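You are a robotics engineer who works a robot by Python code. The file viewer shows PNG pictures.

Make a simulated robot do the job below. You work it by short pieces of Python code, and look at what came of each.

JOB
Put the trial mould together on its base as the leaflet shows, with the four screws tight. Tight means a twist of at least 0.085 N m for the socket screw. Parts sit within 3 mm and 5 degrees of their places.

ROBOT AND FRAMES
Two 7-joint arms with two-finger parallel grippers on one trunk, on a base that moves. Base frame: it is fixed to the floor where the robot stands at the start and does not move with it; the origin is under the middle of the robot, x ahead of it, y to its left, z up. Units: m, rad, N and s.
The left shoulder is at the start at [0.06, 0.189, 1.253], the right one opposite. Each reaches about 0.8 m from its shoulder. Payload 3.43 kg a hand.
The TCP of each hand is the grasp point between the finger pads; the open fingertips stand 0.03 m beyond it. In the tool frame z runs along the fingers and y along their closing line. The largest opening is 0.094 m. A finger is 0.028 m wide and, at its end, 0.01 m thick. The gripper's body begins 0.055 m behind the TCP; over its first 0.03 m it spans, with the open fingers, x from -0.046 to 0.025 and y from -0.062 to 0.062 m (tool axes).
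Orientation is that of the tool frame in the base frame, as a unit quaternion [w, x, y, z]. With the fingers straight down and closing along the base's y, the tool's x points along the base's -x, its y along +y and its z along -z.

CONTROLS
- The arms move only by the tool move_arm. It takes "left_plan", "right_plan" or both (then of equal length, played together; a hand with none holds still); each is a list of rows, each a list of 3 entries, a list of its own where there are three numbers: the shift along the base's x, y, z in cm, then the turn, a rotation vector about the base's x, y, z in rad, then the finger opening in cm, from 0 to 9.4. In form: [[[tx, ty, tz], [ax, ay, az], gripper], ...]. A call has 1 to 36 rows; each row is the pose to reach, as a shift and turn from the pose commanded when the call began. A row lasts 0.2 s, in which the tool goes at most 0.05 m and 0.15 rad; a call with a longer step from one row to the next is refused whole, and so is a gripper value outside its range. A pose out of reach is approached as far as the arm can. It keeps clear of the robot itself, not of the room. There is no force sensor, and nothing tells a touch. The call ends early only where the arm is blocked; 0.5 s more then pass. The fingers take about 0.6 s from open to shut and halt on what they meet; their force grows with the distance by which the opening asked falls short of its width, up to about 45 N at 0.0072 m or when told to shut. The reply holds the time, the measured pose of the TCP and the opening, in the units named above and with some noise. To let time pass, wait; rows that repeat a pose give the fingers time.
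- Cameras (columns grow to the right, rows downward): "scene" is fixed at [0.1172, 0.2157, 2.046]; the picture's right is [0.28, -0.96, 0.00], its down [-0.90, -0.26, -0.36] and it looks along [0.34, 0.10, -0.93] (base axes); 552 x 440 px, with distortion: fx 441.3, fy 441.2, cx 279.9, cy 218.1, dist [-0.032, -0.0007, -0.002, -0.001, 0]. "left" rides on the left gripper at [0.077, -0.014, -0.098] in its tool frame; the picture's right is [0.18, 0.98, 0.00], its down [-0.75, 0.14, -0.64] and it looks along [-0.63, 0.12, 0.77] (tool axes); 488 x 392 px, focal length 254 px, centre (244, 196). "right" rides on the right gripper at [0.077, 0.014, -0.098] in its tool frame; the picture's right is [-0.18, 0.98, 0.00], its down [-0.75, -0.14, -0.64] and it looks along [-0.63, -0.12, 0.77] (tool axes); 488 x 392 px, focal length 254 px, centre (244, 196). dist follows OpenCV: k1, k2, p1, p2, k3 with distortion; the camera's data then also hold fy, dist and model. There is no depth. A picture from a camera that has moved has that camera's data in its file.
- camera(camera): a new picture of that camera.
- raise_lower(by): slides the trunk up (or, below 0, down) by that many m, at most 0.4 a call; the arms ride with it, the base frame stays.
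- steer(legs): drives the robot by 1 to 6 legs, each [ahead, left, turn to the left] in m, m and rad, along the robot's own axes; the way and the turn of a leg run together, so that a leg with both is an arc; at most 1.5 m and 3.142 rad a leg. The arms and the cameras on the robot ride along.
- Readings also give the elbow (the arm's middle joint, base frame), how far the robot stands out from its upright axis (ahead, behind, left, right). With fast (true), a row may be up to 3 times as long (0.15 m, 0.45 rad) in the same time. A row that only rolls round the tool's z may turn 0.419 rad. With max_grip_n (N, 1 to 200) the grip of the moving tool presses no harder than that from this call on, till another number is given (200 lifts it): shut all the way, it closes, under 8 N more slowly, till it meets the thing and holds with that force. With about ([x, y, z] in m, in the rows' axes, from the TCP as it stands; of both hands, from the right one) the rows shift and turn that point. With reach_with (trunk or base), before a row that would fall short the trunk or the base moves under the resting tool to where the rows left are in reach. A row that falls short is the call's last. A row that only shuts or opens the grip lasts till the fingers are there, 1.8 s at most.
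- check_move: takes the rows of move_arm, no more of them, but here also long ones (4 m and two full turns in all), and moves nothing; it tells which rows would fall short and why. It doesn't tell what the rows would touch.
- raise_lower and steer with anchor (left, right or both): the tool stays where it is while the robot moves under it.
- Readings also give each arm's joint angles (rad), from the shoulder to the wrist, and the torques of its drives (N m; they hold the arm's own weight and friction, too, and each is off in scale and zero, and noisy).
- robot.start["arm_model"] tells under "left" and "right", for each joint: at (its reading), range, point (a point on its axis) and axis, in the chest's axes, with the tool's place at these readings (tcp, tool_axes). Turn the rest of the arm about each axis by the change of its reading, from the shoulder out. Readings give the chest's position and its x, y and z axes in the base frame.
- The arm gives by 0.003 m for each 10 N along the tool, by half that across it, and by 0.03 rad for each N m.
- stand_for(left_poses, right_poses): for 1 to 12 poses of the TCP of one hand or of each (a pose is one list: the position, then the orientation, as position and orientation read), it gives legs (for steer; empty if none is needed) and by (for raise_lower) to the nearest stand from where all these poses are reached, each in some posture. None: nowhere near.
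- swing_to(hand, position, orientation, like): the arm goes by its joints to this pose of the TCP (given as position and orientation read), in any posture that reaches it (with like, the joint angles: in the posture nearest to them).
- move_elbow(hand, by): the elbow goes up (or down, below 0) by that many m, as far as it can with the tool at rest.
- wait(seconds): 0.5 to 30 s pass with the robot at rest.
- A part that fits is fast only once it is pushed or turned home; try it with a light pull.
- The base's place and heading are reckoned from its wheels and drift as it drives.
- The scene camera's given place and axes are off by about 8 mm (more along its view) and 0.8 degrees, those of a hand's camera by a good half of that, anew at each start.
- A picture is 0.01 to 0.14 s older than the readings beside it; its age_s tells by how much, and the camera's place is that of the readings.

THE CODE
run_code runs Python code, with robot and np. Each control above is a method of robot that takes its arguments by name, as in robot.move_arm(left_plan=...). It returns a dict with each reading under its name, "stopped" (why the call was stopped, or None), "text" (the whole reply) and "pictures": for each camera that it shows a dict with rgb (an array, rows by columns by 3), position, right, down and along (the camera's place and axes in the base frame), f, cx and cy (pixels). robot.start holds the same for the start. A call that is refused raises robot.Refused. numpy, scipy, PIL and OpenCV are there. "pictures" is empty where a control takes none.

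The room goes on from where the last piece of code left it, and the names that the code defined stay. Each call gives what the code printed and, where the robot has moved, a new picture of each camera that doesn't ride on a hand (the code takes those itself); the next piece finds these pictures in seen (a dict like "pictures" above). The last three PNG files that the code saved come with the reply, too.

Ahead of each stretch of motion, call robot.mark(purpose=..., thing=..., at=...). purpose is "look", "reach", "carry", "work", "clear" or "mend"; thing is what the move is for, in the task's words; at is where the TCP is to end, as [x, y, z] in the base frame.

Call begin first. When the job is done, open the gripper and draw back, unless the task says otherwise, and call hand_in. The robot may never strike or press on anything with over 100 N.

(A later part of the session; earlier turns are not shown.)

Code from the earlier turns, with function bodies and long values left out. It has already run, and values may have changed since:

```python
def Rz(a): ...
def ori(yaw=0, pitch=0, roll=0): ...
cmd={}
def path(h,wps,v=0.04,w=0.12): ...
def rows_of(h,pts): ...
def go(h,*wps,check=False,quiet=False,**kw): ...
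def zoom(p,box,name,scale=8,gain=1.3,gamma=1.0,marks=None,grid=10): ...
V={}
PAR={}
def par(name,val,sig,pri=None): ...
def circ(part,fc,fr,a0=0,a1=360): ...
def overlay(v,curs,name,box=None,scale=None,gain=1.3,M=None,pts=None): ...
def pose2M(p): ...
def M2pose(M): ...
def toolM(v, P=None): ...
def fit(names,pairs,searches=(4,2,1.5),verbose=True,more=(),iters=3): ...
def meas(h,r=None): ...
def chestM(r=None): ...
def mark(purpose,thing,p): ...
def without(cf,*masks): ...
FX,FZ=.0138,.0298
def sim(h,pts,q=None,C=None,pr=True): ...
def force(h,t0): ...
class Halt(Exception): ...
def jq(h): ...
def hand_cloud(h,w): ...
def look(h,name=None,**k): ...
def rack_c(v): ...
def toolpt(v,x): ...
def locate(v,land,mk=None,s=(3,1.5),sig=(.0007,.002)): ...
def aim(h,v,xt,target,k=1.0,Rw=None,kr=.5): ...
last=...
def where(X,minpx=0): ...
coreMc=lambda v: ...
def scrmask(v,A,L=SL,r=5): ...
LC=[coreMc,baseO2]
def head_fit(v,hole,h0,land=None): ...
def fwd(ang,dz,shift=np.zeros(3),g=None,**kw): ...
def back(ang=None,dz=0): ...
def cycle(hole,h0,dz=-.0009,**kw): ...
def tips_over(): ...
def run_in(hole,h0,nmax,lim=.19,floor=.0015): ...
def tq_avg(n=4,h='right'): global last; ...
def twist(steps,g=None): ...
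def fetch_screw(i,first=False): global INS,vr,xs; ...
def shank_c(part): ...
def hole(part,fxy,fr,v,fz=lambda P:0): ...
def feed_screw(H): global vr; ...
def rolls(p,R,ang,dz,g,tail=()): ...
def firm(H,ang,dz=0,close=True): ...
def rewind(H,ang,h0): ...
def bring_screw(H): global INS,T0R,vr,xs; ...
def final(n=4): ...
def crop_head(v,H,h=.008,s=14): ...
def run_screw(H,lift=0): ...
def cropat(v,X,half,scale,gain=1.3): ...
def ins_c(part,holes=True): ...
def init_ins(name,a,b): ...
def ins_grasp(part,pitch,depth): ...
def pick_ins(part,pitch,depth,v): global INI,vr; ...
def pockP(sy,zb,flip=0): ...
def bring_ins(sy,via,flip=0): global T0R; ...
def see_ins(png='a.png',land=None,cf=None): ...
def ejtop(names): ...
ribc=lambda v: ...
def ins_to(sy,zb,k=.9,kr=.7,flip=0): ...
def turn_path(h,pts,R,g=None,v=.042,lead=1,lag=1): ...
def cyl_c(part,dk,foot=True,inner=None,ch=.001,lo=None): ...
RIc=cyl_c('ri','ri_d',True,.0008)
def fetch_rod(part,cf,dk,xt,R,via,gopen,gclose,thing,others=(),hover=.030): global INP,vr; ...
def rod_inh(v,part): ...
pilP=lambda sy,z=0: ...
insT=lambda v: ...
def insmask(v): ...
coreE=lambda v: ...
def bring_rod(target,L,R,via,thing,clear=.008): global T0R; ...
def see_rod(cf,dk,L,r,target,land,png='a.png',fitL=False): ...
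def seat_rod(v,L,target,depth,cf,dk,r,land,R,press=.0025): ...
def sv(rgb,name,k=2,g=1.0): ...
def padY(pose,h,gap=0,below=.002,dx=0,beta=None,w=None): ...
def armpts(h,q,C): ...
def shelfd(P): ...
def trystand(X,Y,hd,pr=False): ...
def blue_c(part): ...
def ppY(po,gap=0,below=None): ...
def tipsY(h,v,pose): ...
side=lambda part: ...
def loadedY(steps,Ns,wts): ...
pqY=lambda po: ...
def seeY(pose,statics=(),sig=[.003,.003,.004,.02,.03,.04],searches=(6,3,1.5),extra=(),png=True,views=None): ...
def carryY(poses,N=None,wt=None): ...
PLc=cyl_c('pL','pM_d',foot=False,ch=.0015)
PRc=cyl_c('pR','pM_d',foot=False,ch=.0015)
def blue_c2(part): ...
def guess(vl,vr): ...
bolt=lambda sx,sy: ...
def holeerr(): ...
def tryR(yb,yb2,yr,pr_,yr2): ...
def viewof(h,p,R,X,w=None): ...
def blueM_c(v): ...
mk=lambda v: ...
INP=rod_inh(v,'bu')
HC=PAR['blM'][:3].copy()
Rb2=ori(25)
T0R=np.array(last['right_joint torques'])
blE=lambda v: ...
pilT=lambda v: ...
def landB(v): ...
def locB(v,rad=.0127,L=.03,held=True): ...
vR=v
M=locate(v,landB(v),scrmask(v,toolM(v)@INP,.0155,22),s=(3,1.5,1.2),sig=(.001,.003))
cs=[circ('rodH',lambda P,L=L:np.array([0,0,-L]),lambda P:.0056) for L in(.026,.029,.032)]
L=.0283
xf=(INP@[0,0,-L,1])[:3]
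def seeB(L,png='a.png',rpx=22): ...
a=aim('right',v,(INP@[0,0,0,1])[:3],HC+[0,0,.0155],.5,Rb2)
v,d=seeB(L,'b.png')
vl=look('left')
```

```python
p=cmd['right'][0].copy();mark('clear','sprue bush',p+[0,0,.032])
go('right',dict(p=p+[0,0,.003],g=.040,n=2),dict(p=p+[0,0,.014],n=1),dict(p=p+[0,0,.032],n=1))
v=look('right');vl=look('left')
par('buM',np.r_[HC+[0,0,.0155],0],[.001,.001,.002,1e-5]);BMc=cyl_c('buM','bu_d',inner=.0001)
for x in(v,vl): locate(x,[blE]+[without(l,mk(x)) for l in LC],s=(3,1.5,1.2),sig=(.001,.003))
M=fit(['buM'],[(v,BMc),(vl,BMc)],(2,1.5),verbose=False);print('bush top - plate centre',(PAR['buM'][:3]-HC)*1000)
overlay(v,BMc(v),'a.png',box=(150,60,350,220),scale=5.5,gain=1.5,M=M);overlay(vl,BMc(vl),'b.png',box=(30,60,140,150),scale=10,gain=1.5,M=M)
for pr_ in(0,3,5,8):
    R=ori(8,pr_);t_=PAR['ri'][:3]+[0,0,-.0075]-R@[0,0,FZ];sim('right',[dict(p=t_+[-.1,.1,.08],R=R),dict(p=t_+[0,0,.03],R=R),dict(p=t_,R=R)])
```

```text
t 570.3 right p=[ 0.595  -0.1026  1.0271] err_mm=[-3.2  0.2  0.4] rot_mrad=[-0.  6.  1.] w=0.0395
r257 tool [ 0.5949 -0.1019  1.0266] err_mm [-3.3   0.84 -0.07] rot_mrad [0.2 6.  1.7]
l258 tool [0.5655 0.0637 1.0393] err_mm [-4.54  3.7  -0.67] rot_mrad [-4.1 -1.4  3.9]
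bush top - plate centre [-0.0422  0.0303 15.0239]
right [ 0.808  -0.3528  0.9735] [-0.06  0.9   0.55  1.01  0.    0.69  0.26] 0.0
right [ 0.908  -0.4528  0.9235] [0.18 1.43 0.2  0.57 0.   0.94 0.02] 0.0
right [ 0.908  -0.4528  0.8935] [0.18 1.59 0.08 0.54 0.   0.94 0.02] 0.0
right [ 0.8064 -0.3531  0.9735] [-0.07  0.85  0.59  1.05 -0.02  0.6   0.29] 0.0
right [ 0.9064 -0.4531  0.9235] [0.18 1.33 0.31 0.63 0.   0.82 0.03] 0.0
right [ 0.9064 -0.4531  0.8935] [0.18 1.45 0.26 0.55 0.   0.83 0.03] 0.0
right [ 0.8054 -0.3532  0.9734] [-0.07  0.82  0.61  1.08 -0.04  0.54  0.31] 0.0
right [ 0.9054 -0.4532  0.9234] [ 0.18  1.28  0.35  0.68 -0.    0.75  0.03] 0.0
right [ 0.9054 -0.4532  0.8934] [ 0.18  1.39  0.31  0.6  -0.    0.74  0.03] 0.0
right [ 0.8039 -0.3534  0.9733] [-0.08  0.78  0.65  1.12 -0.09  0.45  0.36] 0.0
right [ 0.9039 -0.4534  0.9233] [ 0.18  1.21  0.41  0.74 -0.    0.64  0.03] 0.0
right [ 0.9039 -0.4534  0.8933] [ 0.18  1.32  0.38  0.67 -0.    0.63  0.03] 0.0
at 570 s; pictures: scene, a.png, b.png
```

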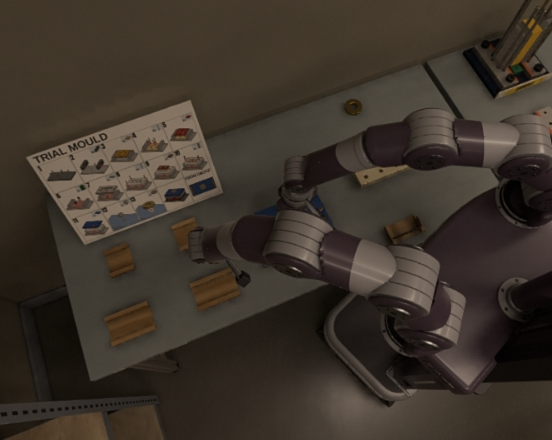

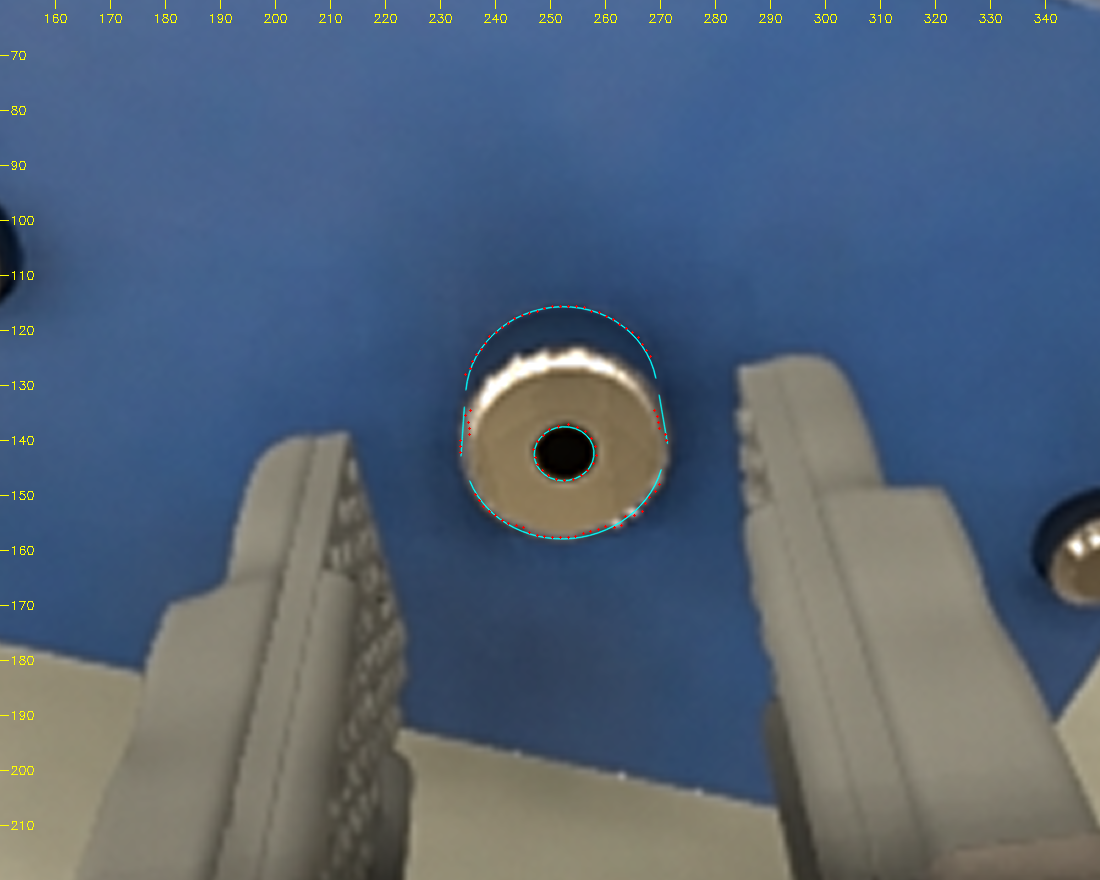

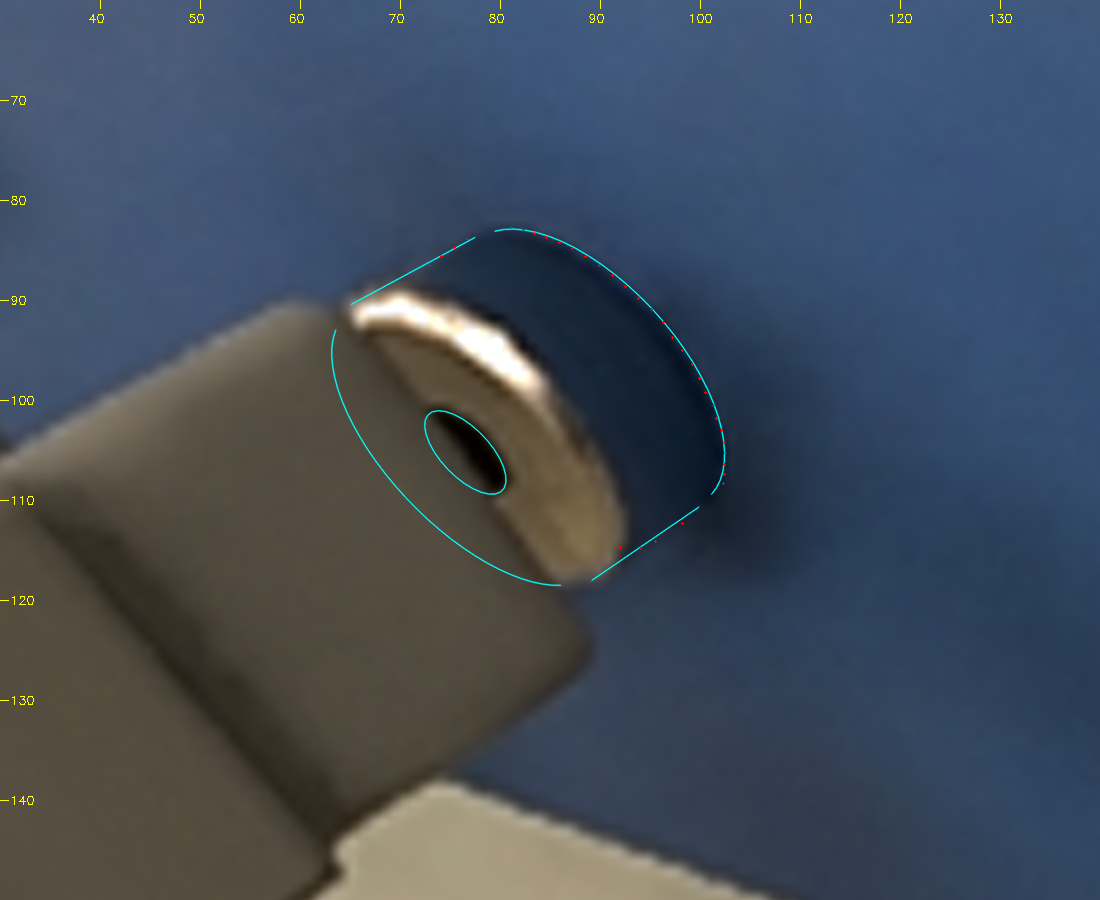

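```python
Rr=ori(8,5);t_=PAR['ri'][:3]+[0,0,-.0075]-Rr@[0,0,FZ];xt=Rr.T@(PAR['ri'][:3]-t_);print(t_,xt)
mark('reach','locating ring',t_)
w=turn_path('right',[cmd['right'][0]+[.07,-.08,.004],t_+[-.025,.028,.055],t_+[0,0,.028]],Rr,.076)
print(robot.check_move(right_plan=rows_of('right',path('right',w)))['text'])
go('right',*w)
v=look('right');old=PAR['ri'].copy();par('ri',old,[.003,.003,.0005,1e-5])
M=fit(['ri'],[(v,RIc)],(4,2,1.5),verbose=True);print('moved',(PAR['ri']-old)*1000,jq('right'),chestM()[:3,3])
overlay(v,RIc(v)+rack_c(v),'a.png',box=(130,0,380,230),scale=4.6,M=M)
```

```text
[ 0.9054 -0.4532  0.8934] [-0.0007  0.      0.0223]
every row is in reach
t 574.2 right p=[ 0.9036 -0.4507  0.9205] err_mm=[-1.9  2.5 -1. ] rot_mrad=[-3.  2.  6.] w=0.0756
r259 tool [ 0.9037 -0.4506  0.9209] err_mm [-1.69  2.6  -0.56] rot_mrad [-2.2  2.   5.2]
ri [ 907.98 -452.06  872.33    0.  ] +- [0.14 0.06 0.24 0.01]
n 134 median|r| px 0.126
moved [-0.0154  0.771   1.0892 -0.    ] [ 0.173  1.265  0.358  0.703 -0.003  0.726  0.031] [ 0.2453 -0.3873  1.2823]
at 574 s; pictures: scene, a.png
```

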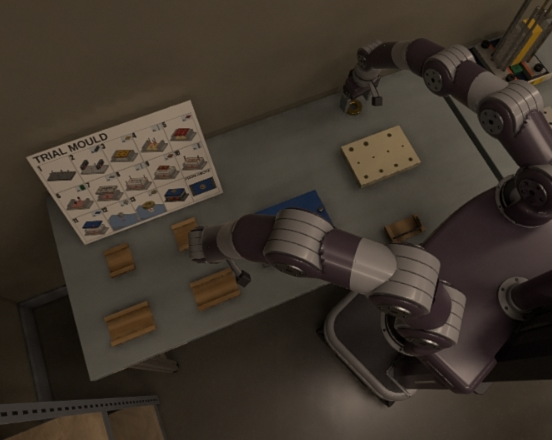

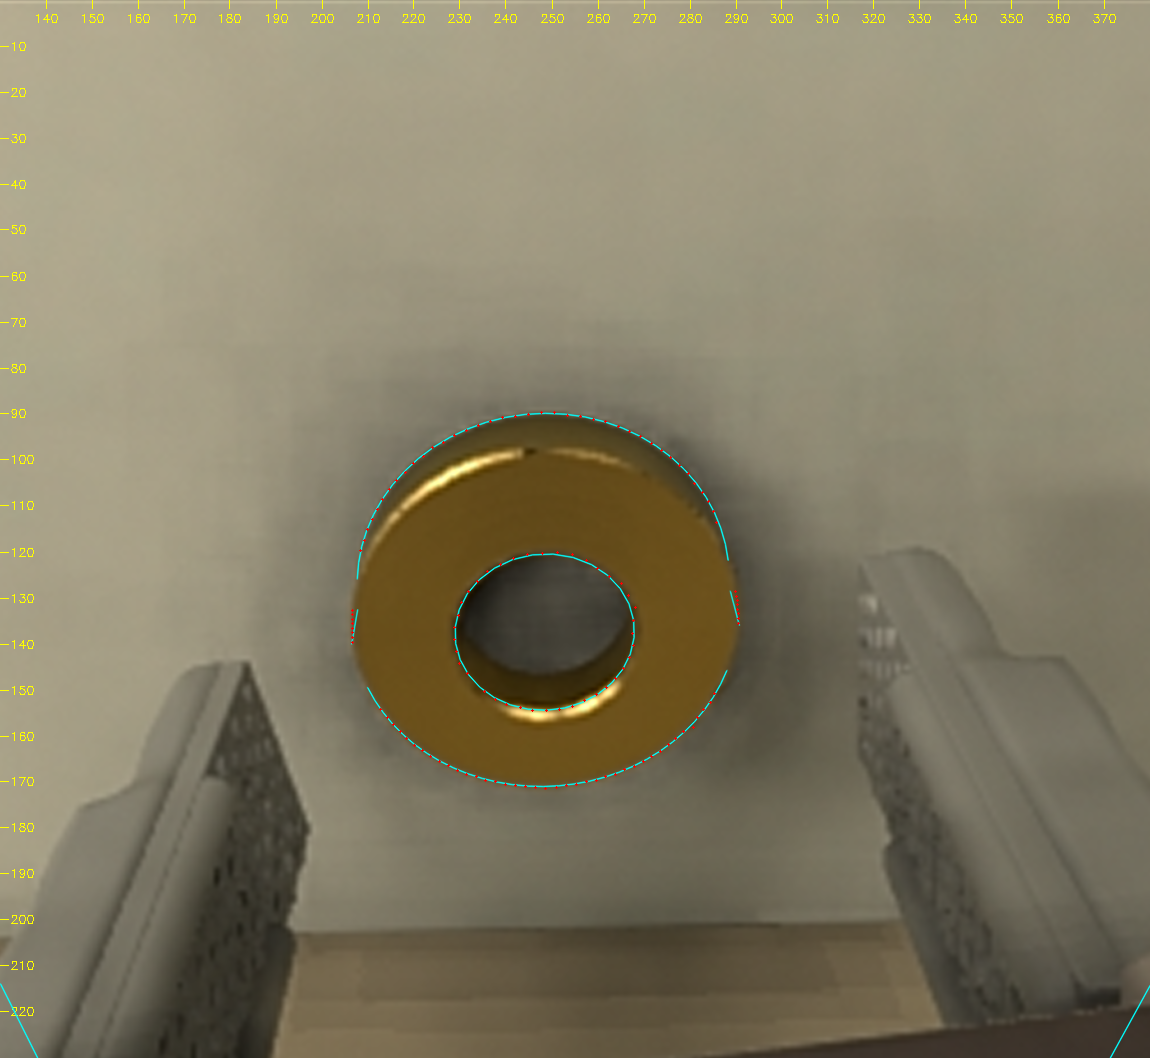

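```python
go('right',dict(**aim('right',v,xt,PAR['ri'][:3],.8,Rr),n=2),quiet=True)
v=look('right');M=locate(v,[RIc],sig=(.0015,.002));A=np.linalg.inv(toolM(v))@pose2M(PAR['ri']);print('top in tool',np.round(A[:3,3]*1000,1),PAR['vw_'+v]*1000)
overlay(v,RIc(v),'a.png',box=(150,70,350,230),scale=5.5,M=M)
if np.abs(A[:3,3]-xt).max()>.0035: raise Halt('not there')
rows=[dict(**aim('right',v,xt,PAR['ri'][:3],.9),n=1)] if np.abs(A[1:3,3]-xt[1:]).max()>.0012 else []
go('right',*rows,dict(g=.049,n=1))
v=look('right');M=locate(v,[RIc],s=(3,1.5,1.2),sig=(.0015,.002));print(np.round((np.linalg.inv(toolM(v))@pose2M(PAR['ri']))[:3,3]*1000,2));INP=rod_inh(v,'ri')
overlay(v,RIc(v),'b.png',box=(150,70,350,230),scale=5.5,M=M)
```

```text
r260 tool [ 0.9057 -0.4532  0.8945] err_mm [-1.1   1.47 -0.55] rot_mrad [-2.   3.7  8.4]
top in tool [-0.2  0.4 22.2] [ 0.2163  0.4219 -0.1732  0.2414 -0.3125  0.0659]
t 575.6 right p=[ 0.906  -0.453   0.8948] err_mm=[-0.7  1.6 -0.3] rot_mrad=[-3.  5.  9.] w=0.0554
r261 tool [ 0.9054 -0.4528  0.8945] err_mm [-1.35  1.8  -0.58] rot_mrad [-3.4  4.3  8.4]
[-1.08 -0.   22.26]
  in hand [-1.0836  0.     22.2631]
at 576 s; pictures: scene, a.png, b.png
```

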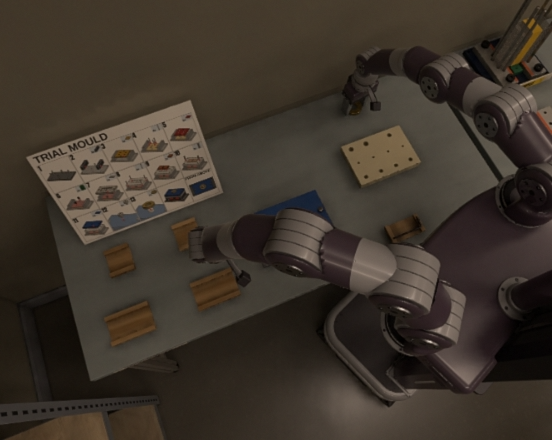

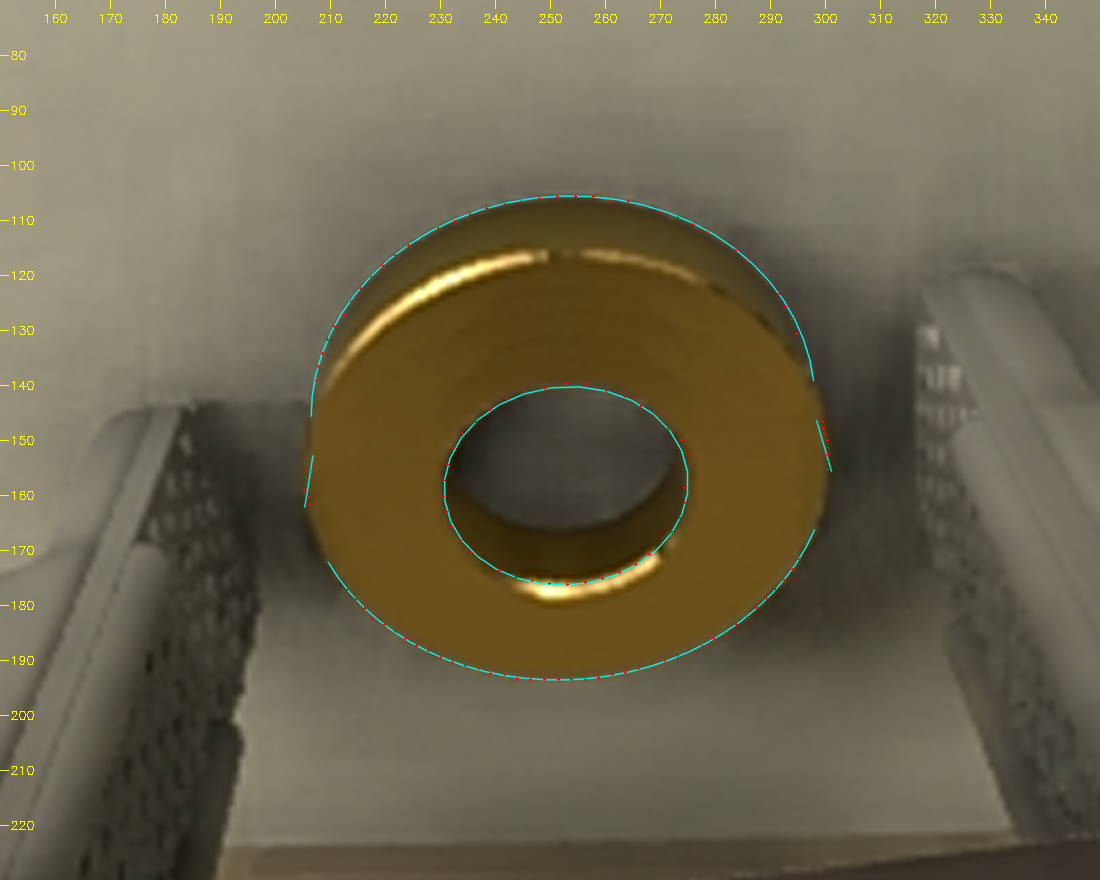

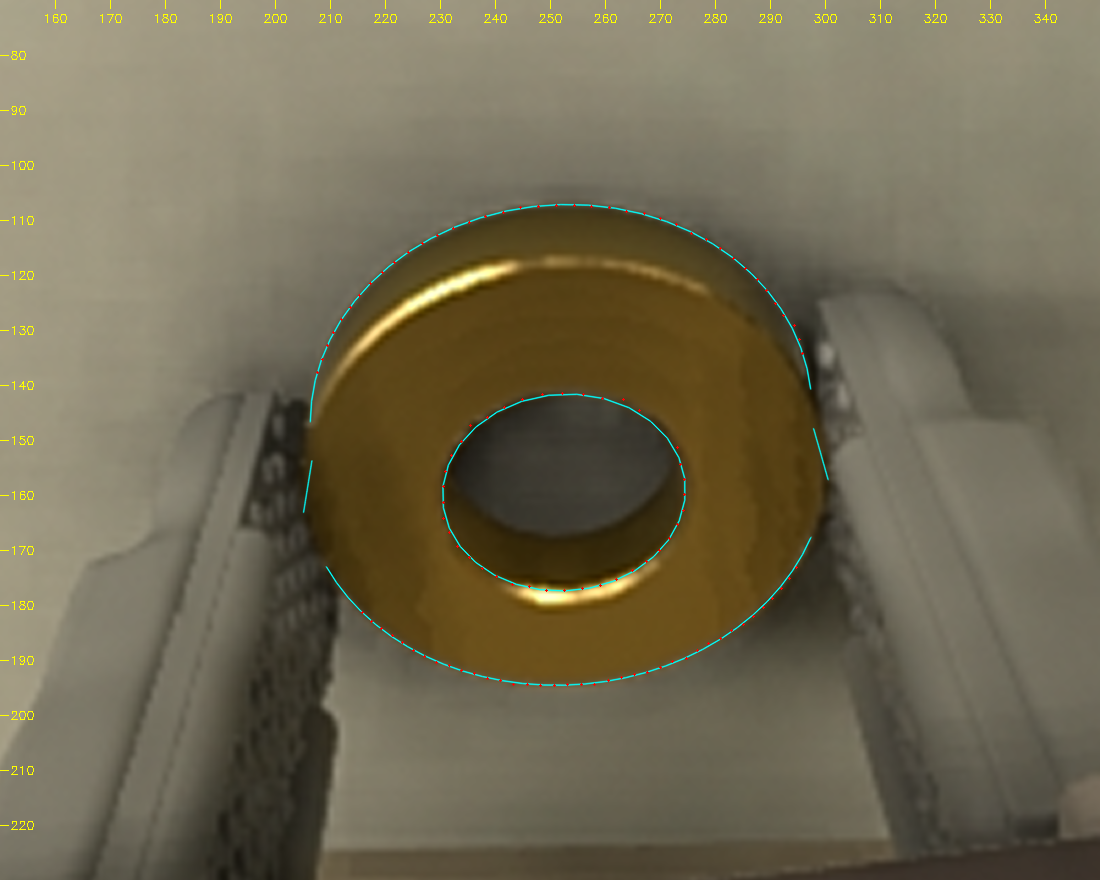

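```python
Rw=Rz(np.radians(17))@toolM(v)[:3,:3];Rc=Rz(np.radians(17))@cmd['right'][1];RH=PAR['ri_d'][1];xf=(INP@[0,0,-RH,1])[:3];BT=PAR['buM'][:3].copy()
p0=cmd['right'][0].copy();hv=BT+[0,0,.005]-Rw@xf+[.001,-.0015,0];mark('carry','locating ring',hv-[0,0,.02])
w=turn_path('right',[p0+[0,0,.025],p0+[-.04,.045,.08],hv+[.11,-.125,.012],hv+[.022,-.025,.010],hv],Rc,lead=2)
print([np.round(x['p']+x['R']@xf,3).tolist() for x in w]);print(robot.check_move(right_plan=rows_of('right',path('right',w)))['text'])
go('right',*w);T0R=np.array(last['right_joint torques'])
RHc=cyl_c('rodH','ri_d',inner=.001)
def seeR(png='a.png',refit_=True):
    global INP
    v=look('right');M=locate(v,[blE]+[without(l,mk(v)) for l in LC],scrmask(v,toolM(v)@INP,RH,50),s=(3,1.5,1.2),sig=(.001,.003))
    par('rodH',M2pose(toolM(v)@INP),[.0005,.0003,.0004,1e-5,.01,.004]);o_=PAR['rodH'].copy()
    if refit_: M+=fit(['rodH'],[(v,RHc)],(2,1.2),verbose=False)
    d=(pose2M(PAR['rodH'])@[0,0,-RH,1])[:3]-BT
    print('ring underside - bush top',np.round(d*1000,2),'tilt',np.round(PAR['rodH'][4:]*1000,1),'slip',np.round((PAR['rodH']-o_)*1000,1),'corr',np.round(PAR['vw_'+v]*1000,1),'force',force('right',T0R))
    overlay(v,blE(v)+RHc(v)+[circ('buM',lambda P:np.zeros(3),lambda P:P['bu_d'][2])],png,box=(150,60,350,220),scale=5.5,gain=1.5);return v,d
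v,d=seeR()
```

```text
[[0.91, -0.454, 0.867], [0.91, -0.454, 0.884], [0.897, -0.44, 0.904], [0.879, -0.419, 0.929], [0.857, -0.394, 0.946], [0.832, -0.366, 0.954], [0.807, -0.338, 0.962], [0.782, -0.31, 0.97], [0.757, -0.282, 0.979], [0.733, -0.254, 0.987], [0.708, -0.225, 0.995], [0.682, -0.196, 0.994], [0.657, -0.168, 0.994], [0.632, -0.139, 0.993], [0.614, -0.119, 0.989], [0.603, -0.106, 0.984], [0.599, -0.102, 0.983]]
every row is in reach
t 580.0 right p=[ 0.5948 -0.103   1.0148] err_mm=[-1.9  0.6 -1.9] rot_mrad=[-3.  4. -0.] w=0.0553
r262 tool [ 0.5951 -0.102   1.0148] err_mm [-1.61  1.59 -1.91] rot_mrad [-3.2  3.7  0.8]
ring underside - bush top [-0.08 -0.12  3.39] tilt [-0.2 -2.3] slip [-0.1 -0.   0.3  0.  -1.7 -1.7] corr [ 0.5 -0.2 -0.   0.2 -1.   0. ] force [0. 0. 0.]
at 580 s; pictures: scene, a.png
```

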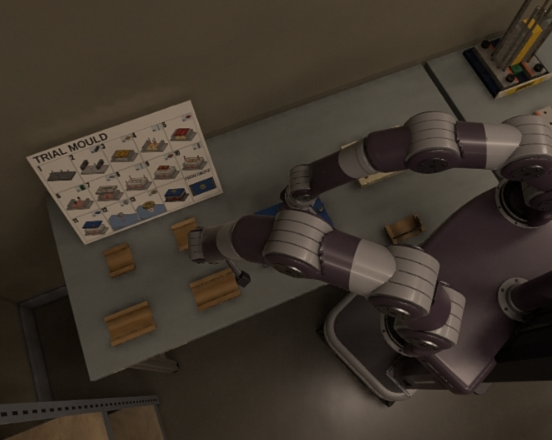

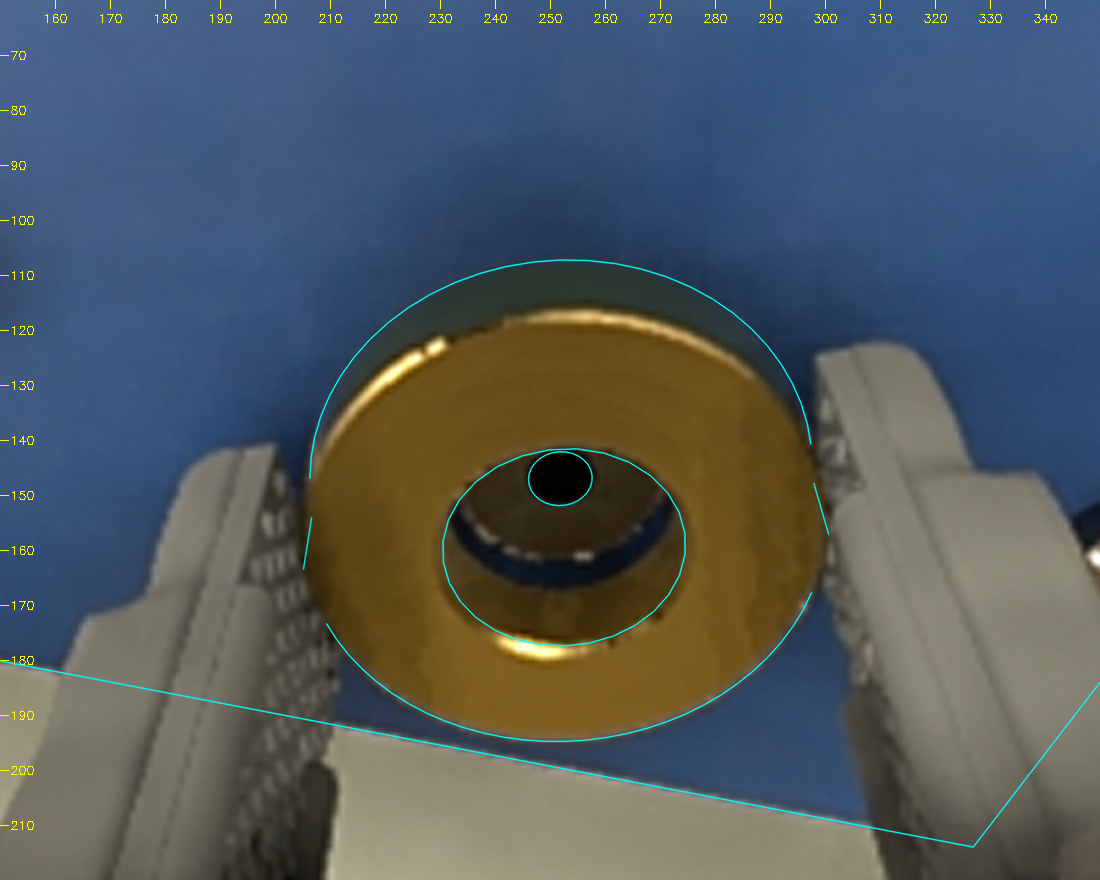

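```python
p=cmd['right'][0].copy()
go('right',dict(p=p+[0,0,-.003],n=1),dict(p=p+[0,0,-.006],n=1),dict(p=p+[0,0,-.010],n=1),quiet=True)
v,d=seeR()
if force('right',T0R)[2]<-5 or d[2]>-.004: raise Halt('not on')
p=cmd['right'][0].copy();dz=-.015-d[2];mark('work','locating ring',p+[0,0,dz])
go('right',dict(p=p+[-d[0]*.5,-d[1]*.5,dz+.003],n=1),dict(p=p+[-d[0]*.5,-d[1]*.5,dz-.003],n=2))
v,d=seeR('b.png')
```

```text
r263 tool [ 0.5945 -0.1018  1.0051] err_mm [-2.21  1.79 -1.65] rot_mrad [-1.7  4.5  1. ]
ring underside - bush top [-0.36 -0.29 -5.96] tilt [ 2.8 -2.6] slip [-0.1 -0.   0.3  0.  -0.  -1.5] corr [ 0.6 -0.3  0.2  0.  -2.3 -4.1] force [-0.6 -1.3 -0. ]
t 581.9 right p=[ 0.5954 -0.1028  0.998 ] err_mm=[-1.5  0.6  3.4] rot_mrad=[-2.  2.  3.] w=0.0553
r264 tool [ 0.5957 -0.1021  0.9976] err_mm [-1.19  1.38  2.92] rot_mrad [-2.3  2.1  2. ]
ring underside - bush top [  0.23  -0.31 -14.19] tilt [ 3.1 -3.2] slip [ 0.  -0.1  0.3  0.   0.4 -0.3] corr [-0.1 -0.4 -0.5  0.5 -1.7 -0.5] force [-0.7 -0.9 -6.9]
at 582 s; pictures: scene, a.png, b.png
```

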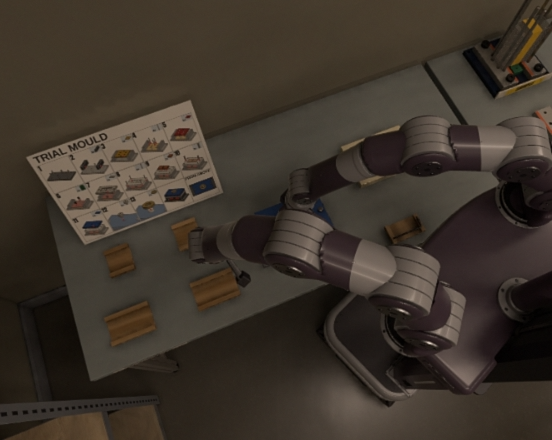

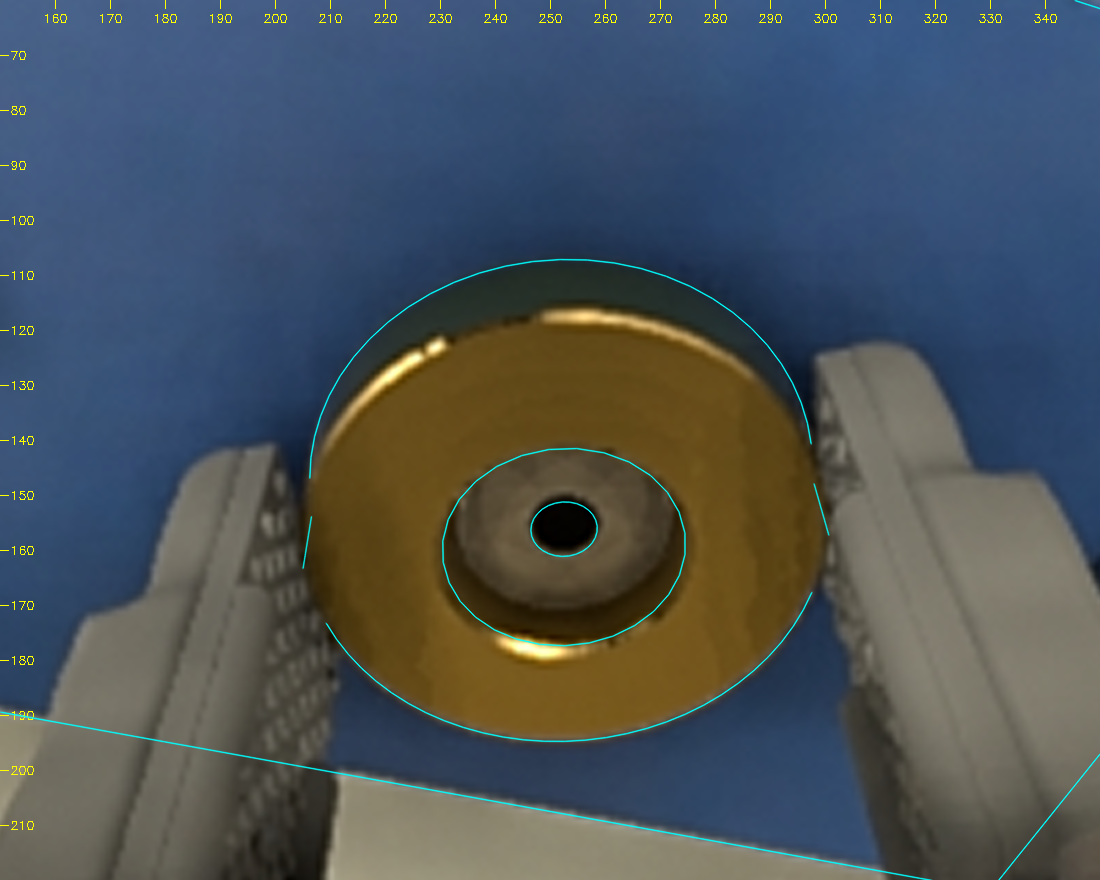

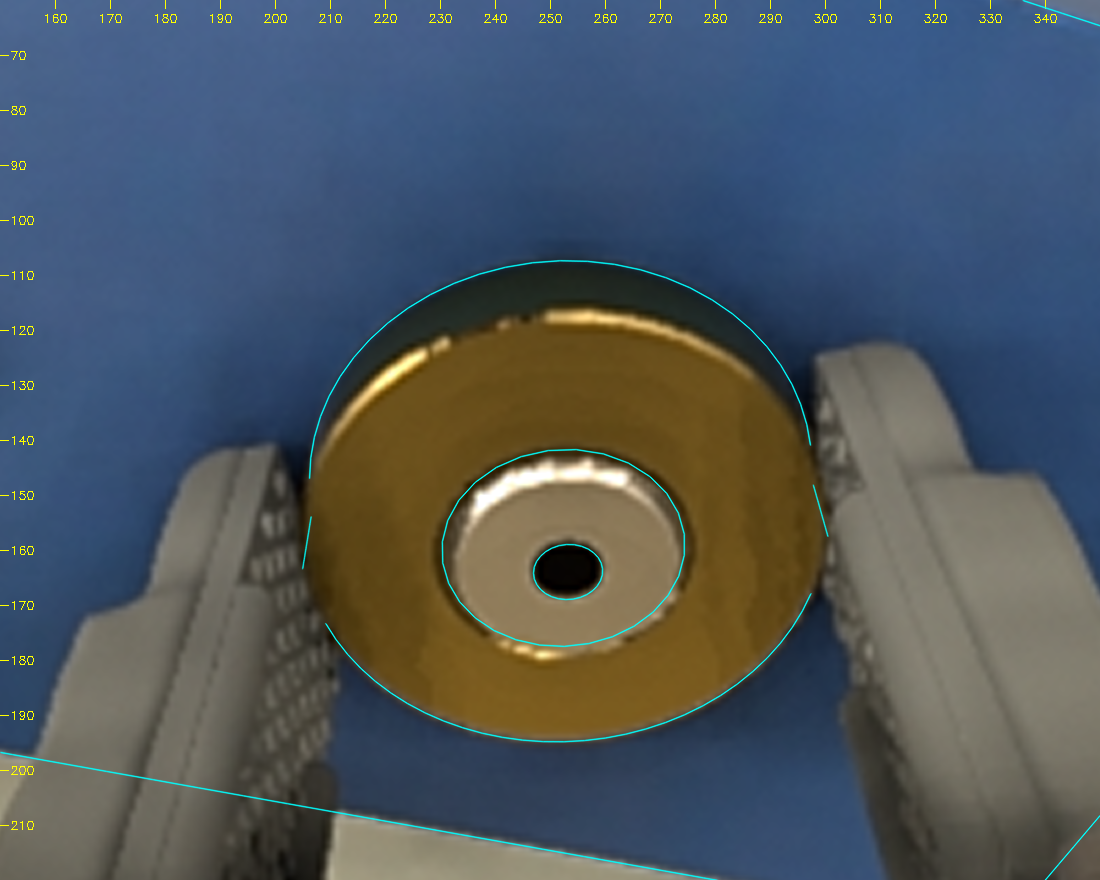

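```python
p=cmd['right'][0].copy();end=np.array([.575,-.27,1.07]);mark('clear','locating ring',end)
w=[dict(p=p+[0,0,.003],g=.074,n=2),dict(p=p+[0,0,.016],n=1),dict(p=p+[0,0,.040],n=1),dict(p=p+[-.005,-.035,.062],n=1),dict(p=p+[-.012,-.08,.072],n=1),dict(p=p+[-.018,-.125,.075],n=1),dict(p=end+[0,.012,0],n=1),dict(p=end,n=1)]
print(robot.check_move(right_plan=rows_of('right',path('right',w)))['text'])
go('right',*w)
v=look('right');vl=look('left')
par('riM',np.r_[HC+[0,0,RH],0,0,0],[.001,.001,.002,1e-5,.03,.03]);RMc=cyl_c('riM','ri_d')
for x in(v,vl): locate(x,[blE]+[without(l,mk(x)) for l in LC],s=(3,1.5,1.2),sig=(.001,.003))
BT_=lambda x:[circ('buM',lambda P:np.zeros(3),lambda P:P['bu_d'][2])]
M=fit(['riM','buM'],[(x,c) for x in(v,vl) for c in(RMc,BT_)],(2,1.5),verbose=False);print('ring top - plate',np.round((PAR['riM'][:3]-HC)*1000,2),'tilt deg',np.degrees(PAR['riM'][4:]),'bush',np.round((PAR['buM'][:3]-HC)*1000,2))
sv(V[v]['rgb'],'a.png',2.5,1.3);sv(V[vl]['rgb'],'b.png',2.5,1.3)
s=robot.camera(camera='scene');sv(s['pictures']['scene']['rgb'],'c.png',2.2,1.3)
```

```text
every row is in reach
t 584.1 right p=[ 0.5732 -0.2697  1.0709] err_mm=[-1.8  0.3  0.9] rot_mrad=[0. 2. 3.] w=0.0744
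r265 tool [ 0.5733 -0.2696  1.0704] err_mm [-1.7   0.43  0.4 ] rot_mrad [0.1 1.4 3.1]
l266 tool [0.5651 0.0643 1.0391] err_mm [-4.92  4.32 -0.86] rot_mrad [-6.6 -1.7  4. ]
ring top - plate [ 0.25 -0.28 12.54] tilt deg [-0.6057 -0.3954] bush [ 0.01  0.16 14.65]
at 584 s; pictures: scene, a.png, b.png, c.png
```

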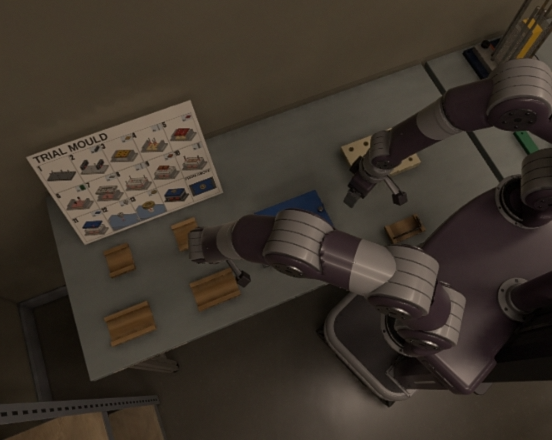

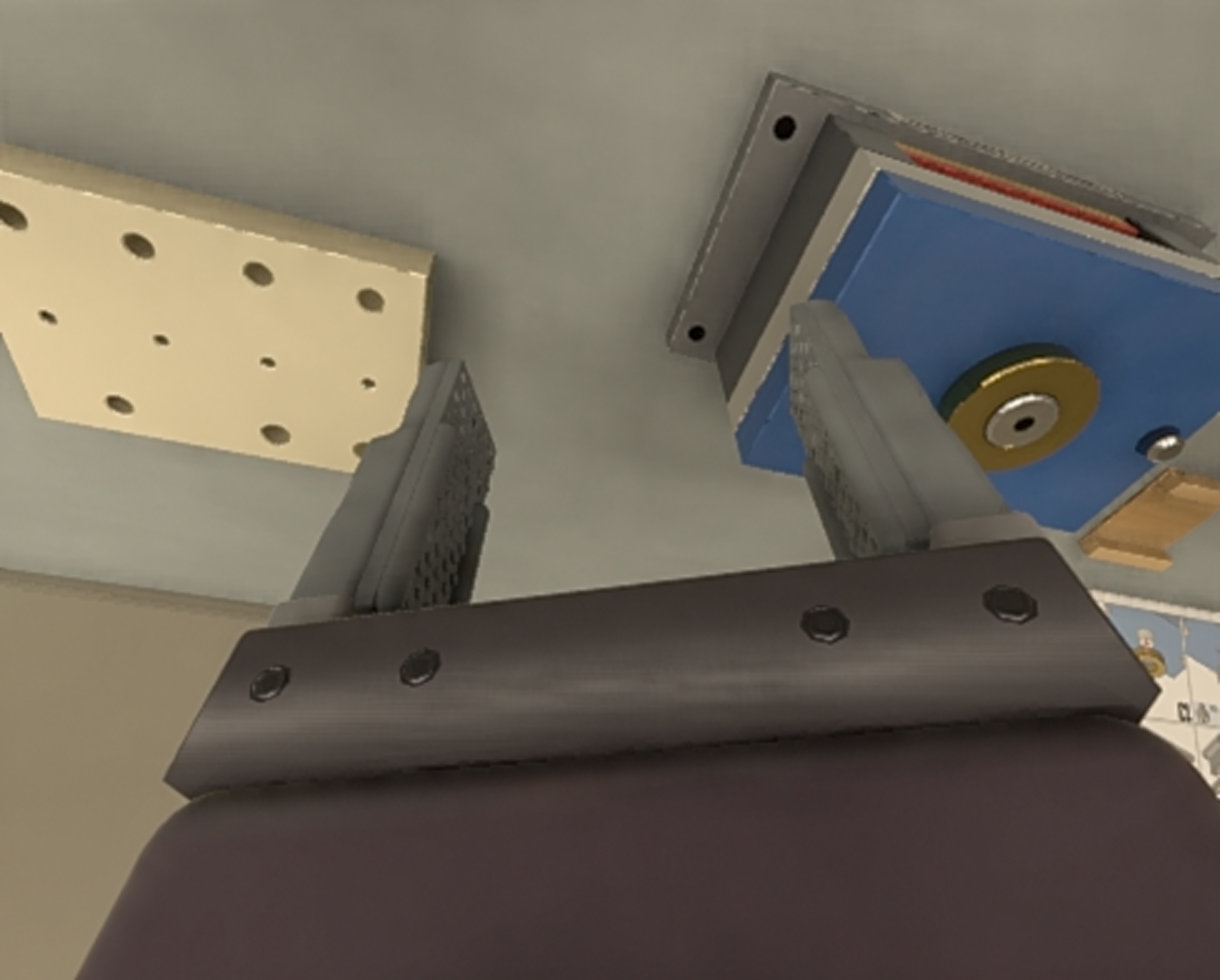

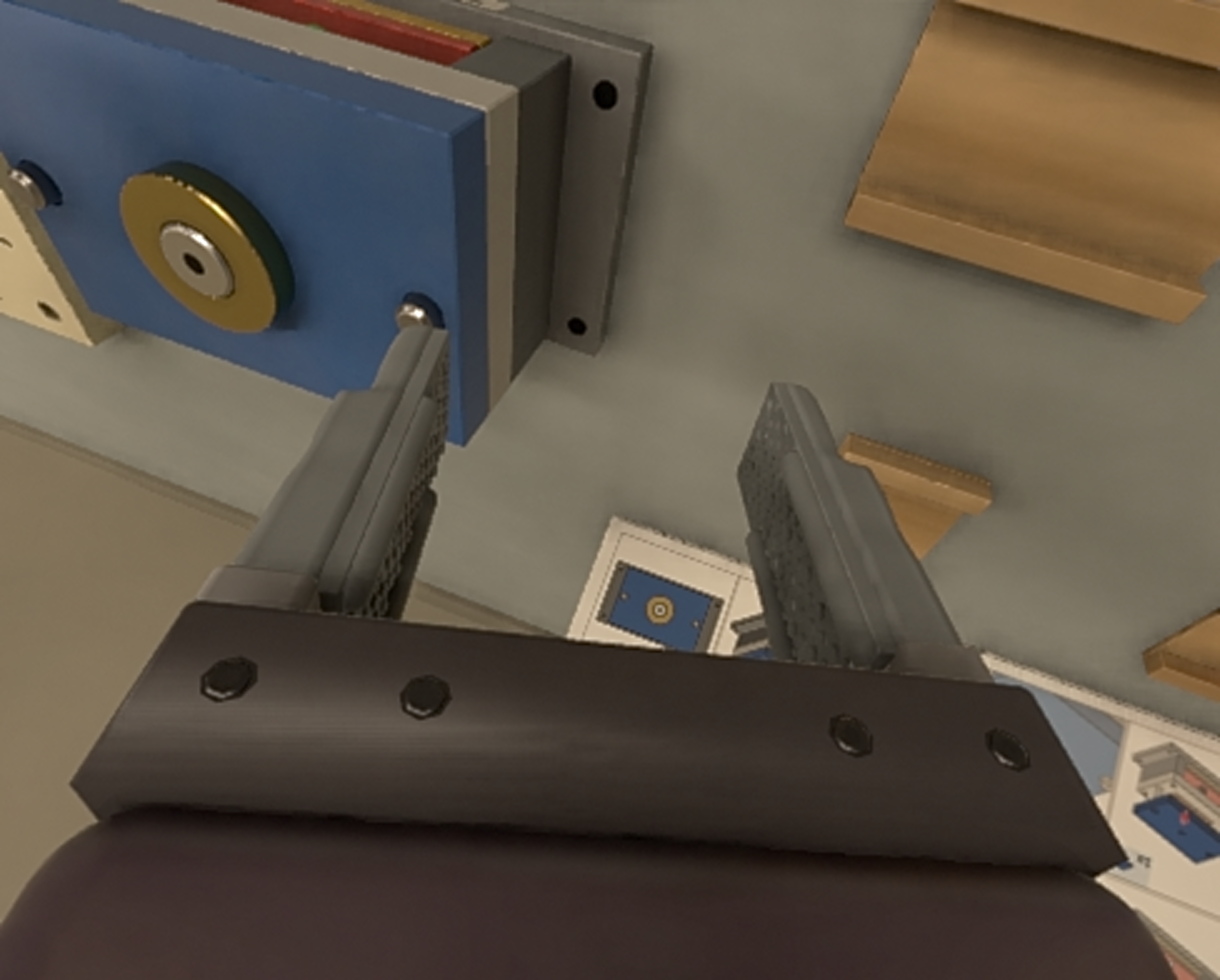

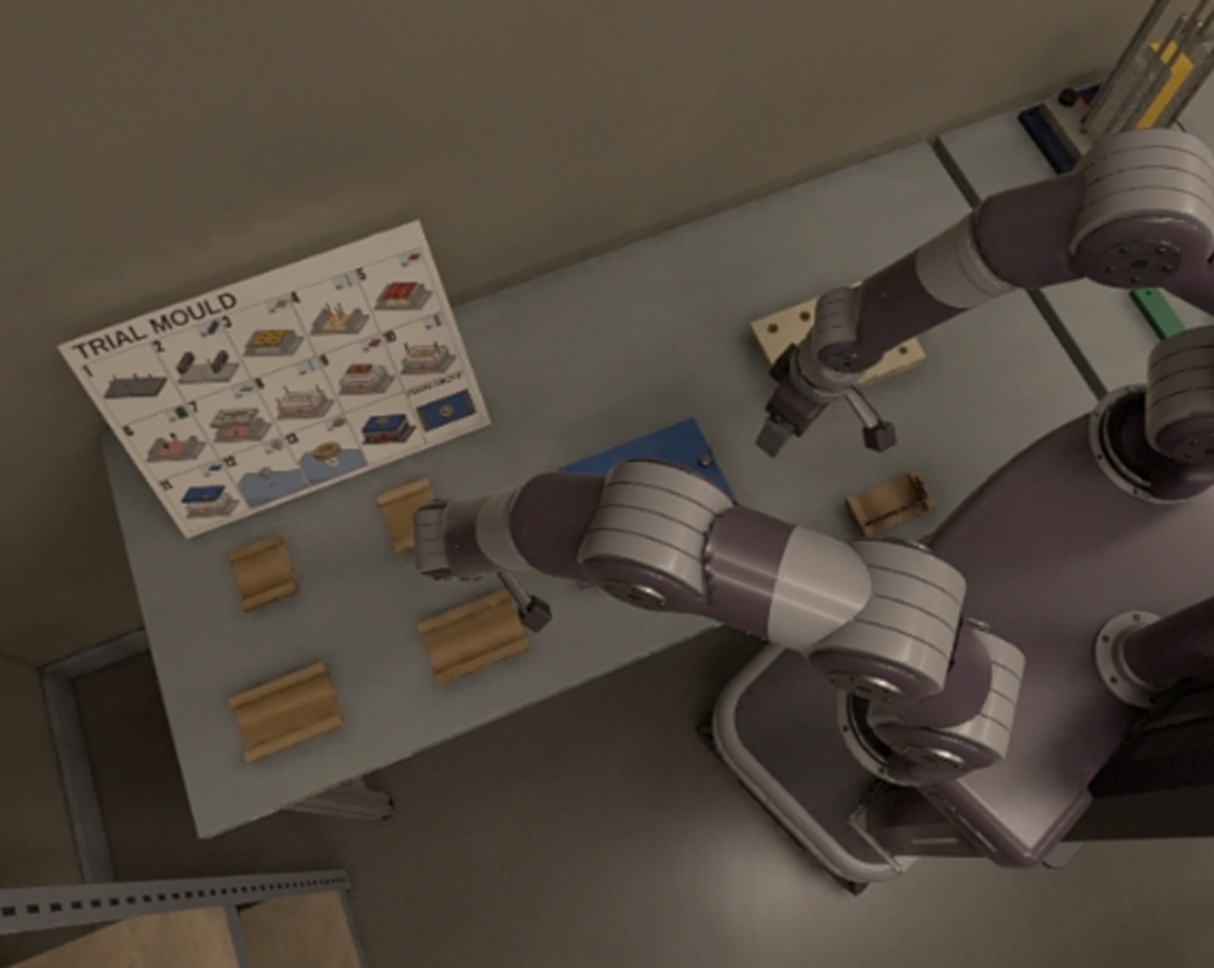

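```python
Bi=np.linalg.inv(pose2M(PAR['base']))
for h in cmd:
    p,R=meas(h);X=hand_cloud(h,.074)@R.T+p;Xb=X@Bi[:3,:3].T+Bi[:3,3]
    dd=np.maximum(np.abs(Xb-[0,0,.051])-[.06,.09,.051],0);print(h,round(np.linalg.norm(dd,axis=1).min(),3))
for k in ('L0','L1','La','Lb','Lc'):
    if 'rgb' in V[k]: print(k,V[k]['rgb'].shape)
print(where([.815,.08,.90])[:8])
k=where([.83,.11,.92])[0][1];a=V[k]['rgb'][::-1,::-1];sv(a,'a.png',2.8,1.1)
zoom(V['r244'],(370,150,488,240),'b.png',10,0.9)
```

```text
left 0.049
right 0.071
L0 (392, 488, 3)
L1 (392, 488, 3)
La (392, 488, 3)
Lb (392, 488, 3)
Lc (392, 488, 3)
[(0.17, 'l34', [61, 212]), (0.17, 'l36', [60, 208]), (0.171, 'l_y2', [61, 205]), (0.174, 'l_y3', [67, 205]), (0.177, 'l32', [70, 201]), (0.193, 'l_s3', [443, 254]), (0.194, 'l108', [444, 254]), (0.194, 'l_y1', [90, 171])]
at 584 s; pictures: a.png, b.png
```

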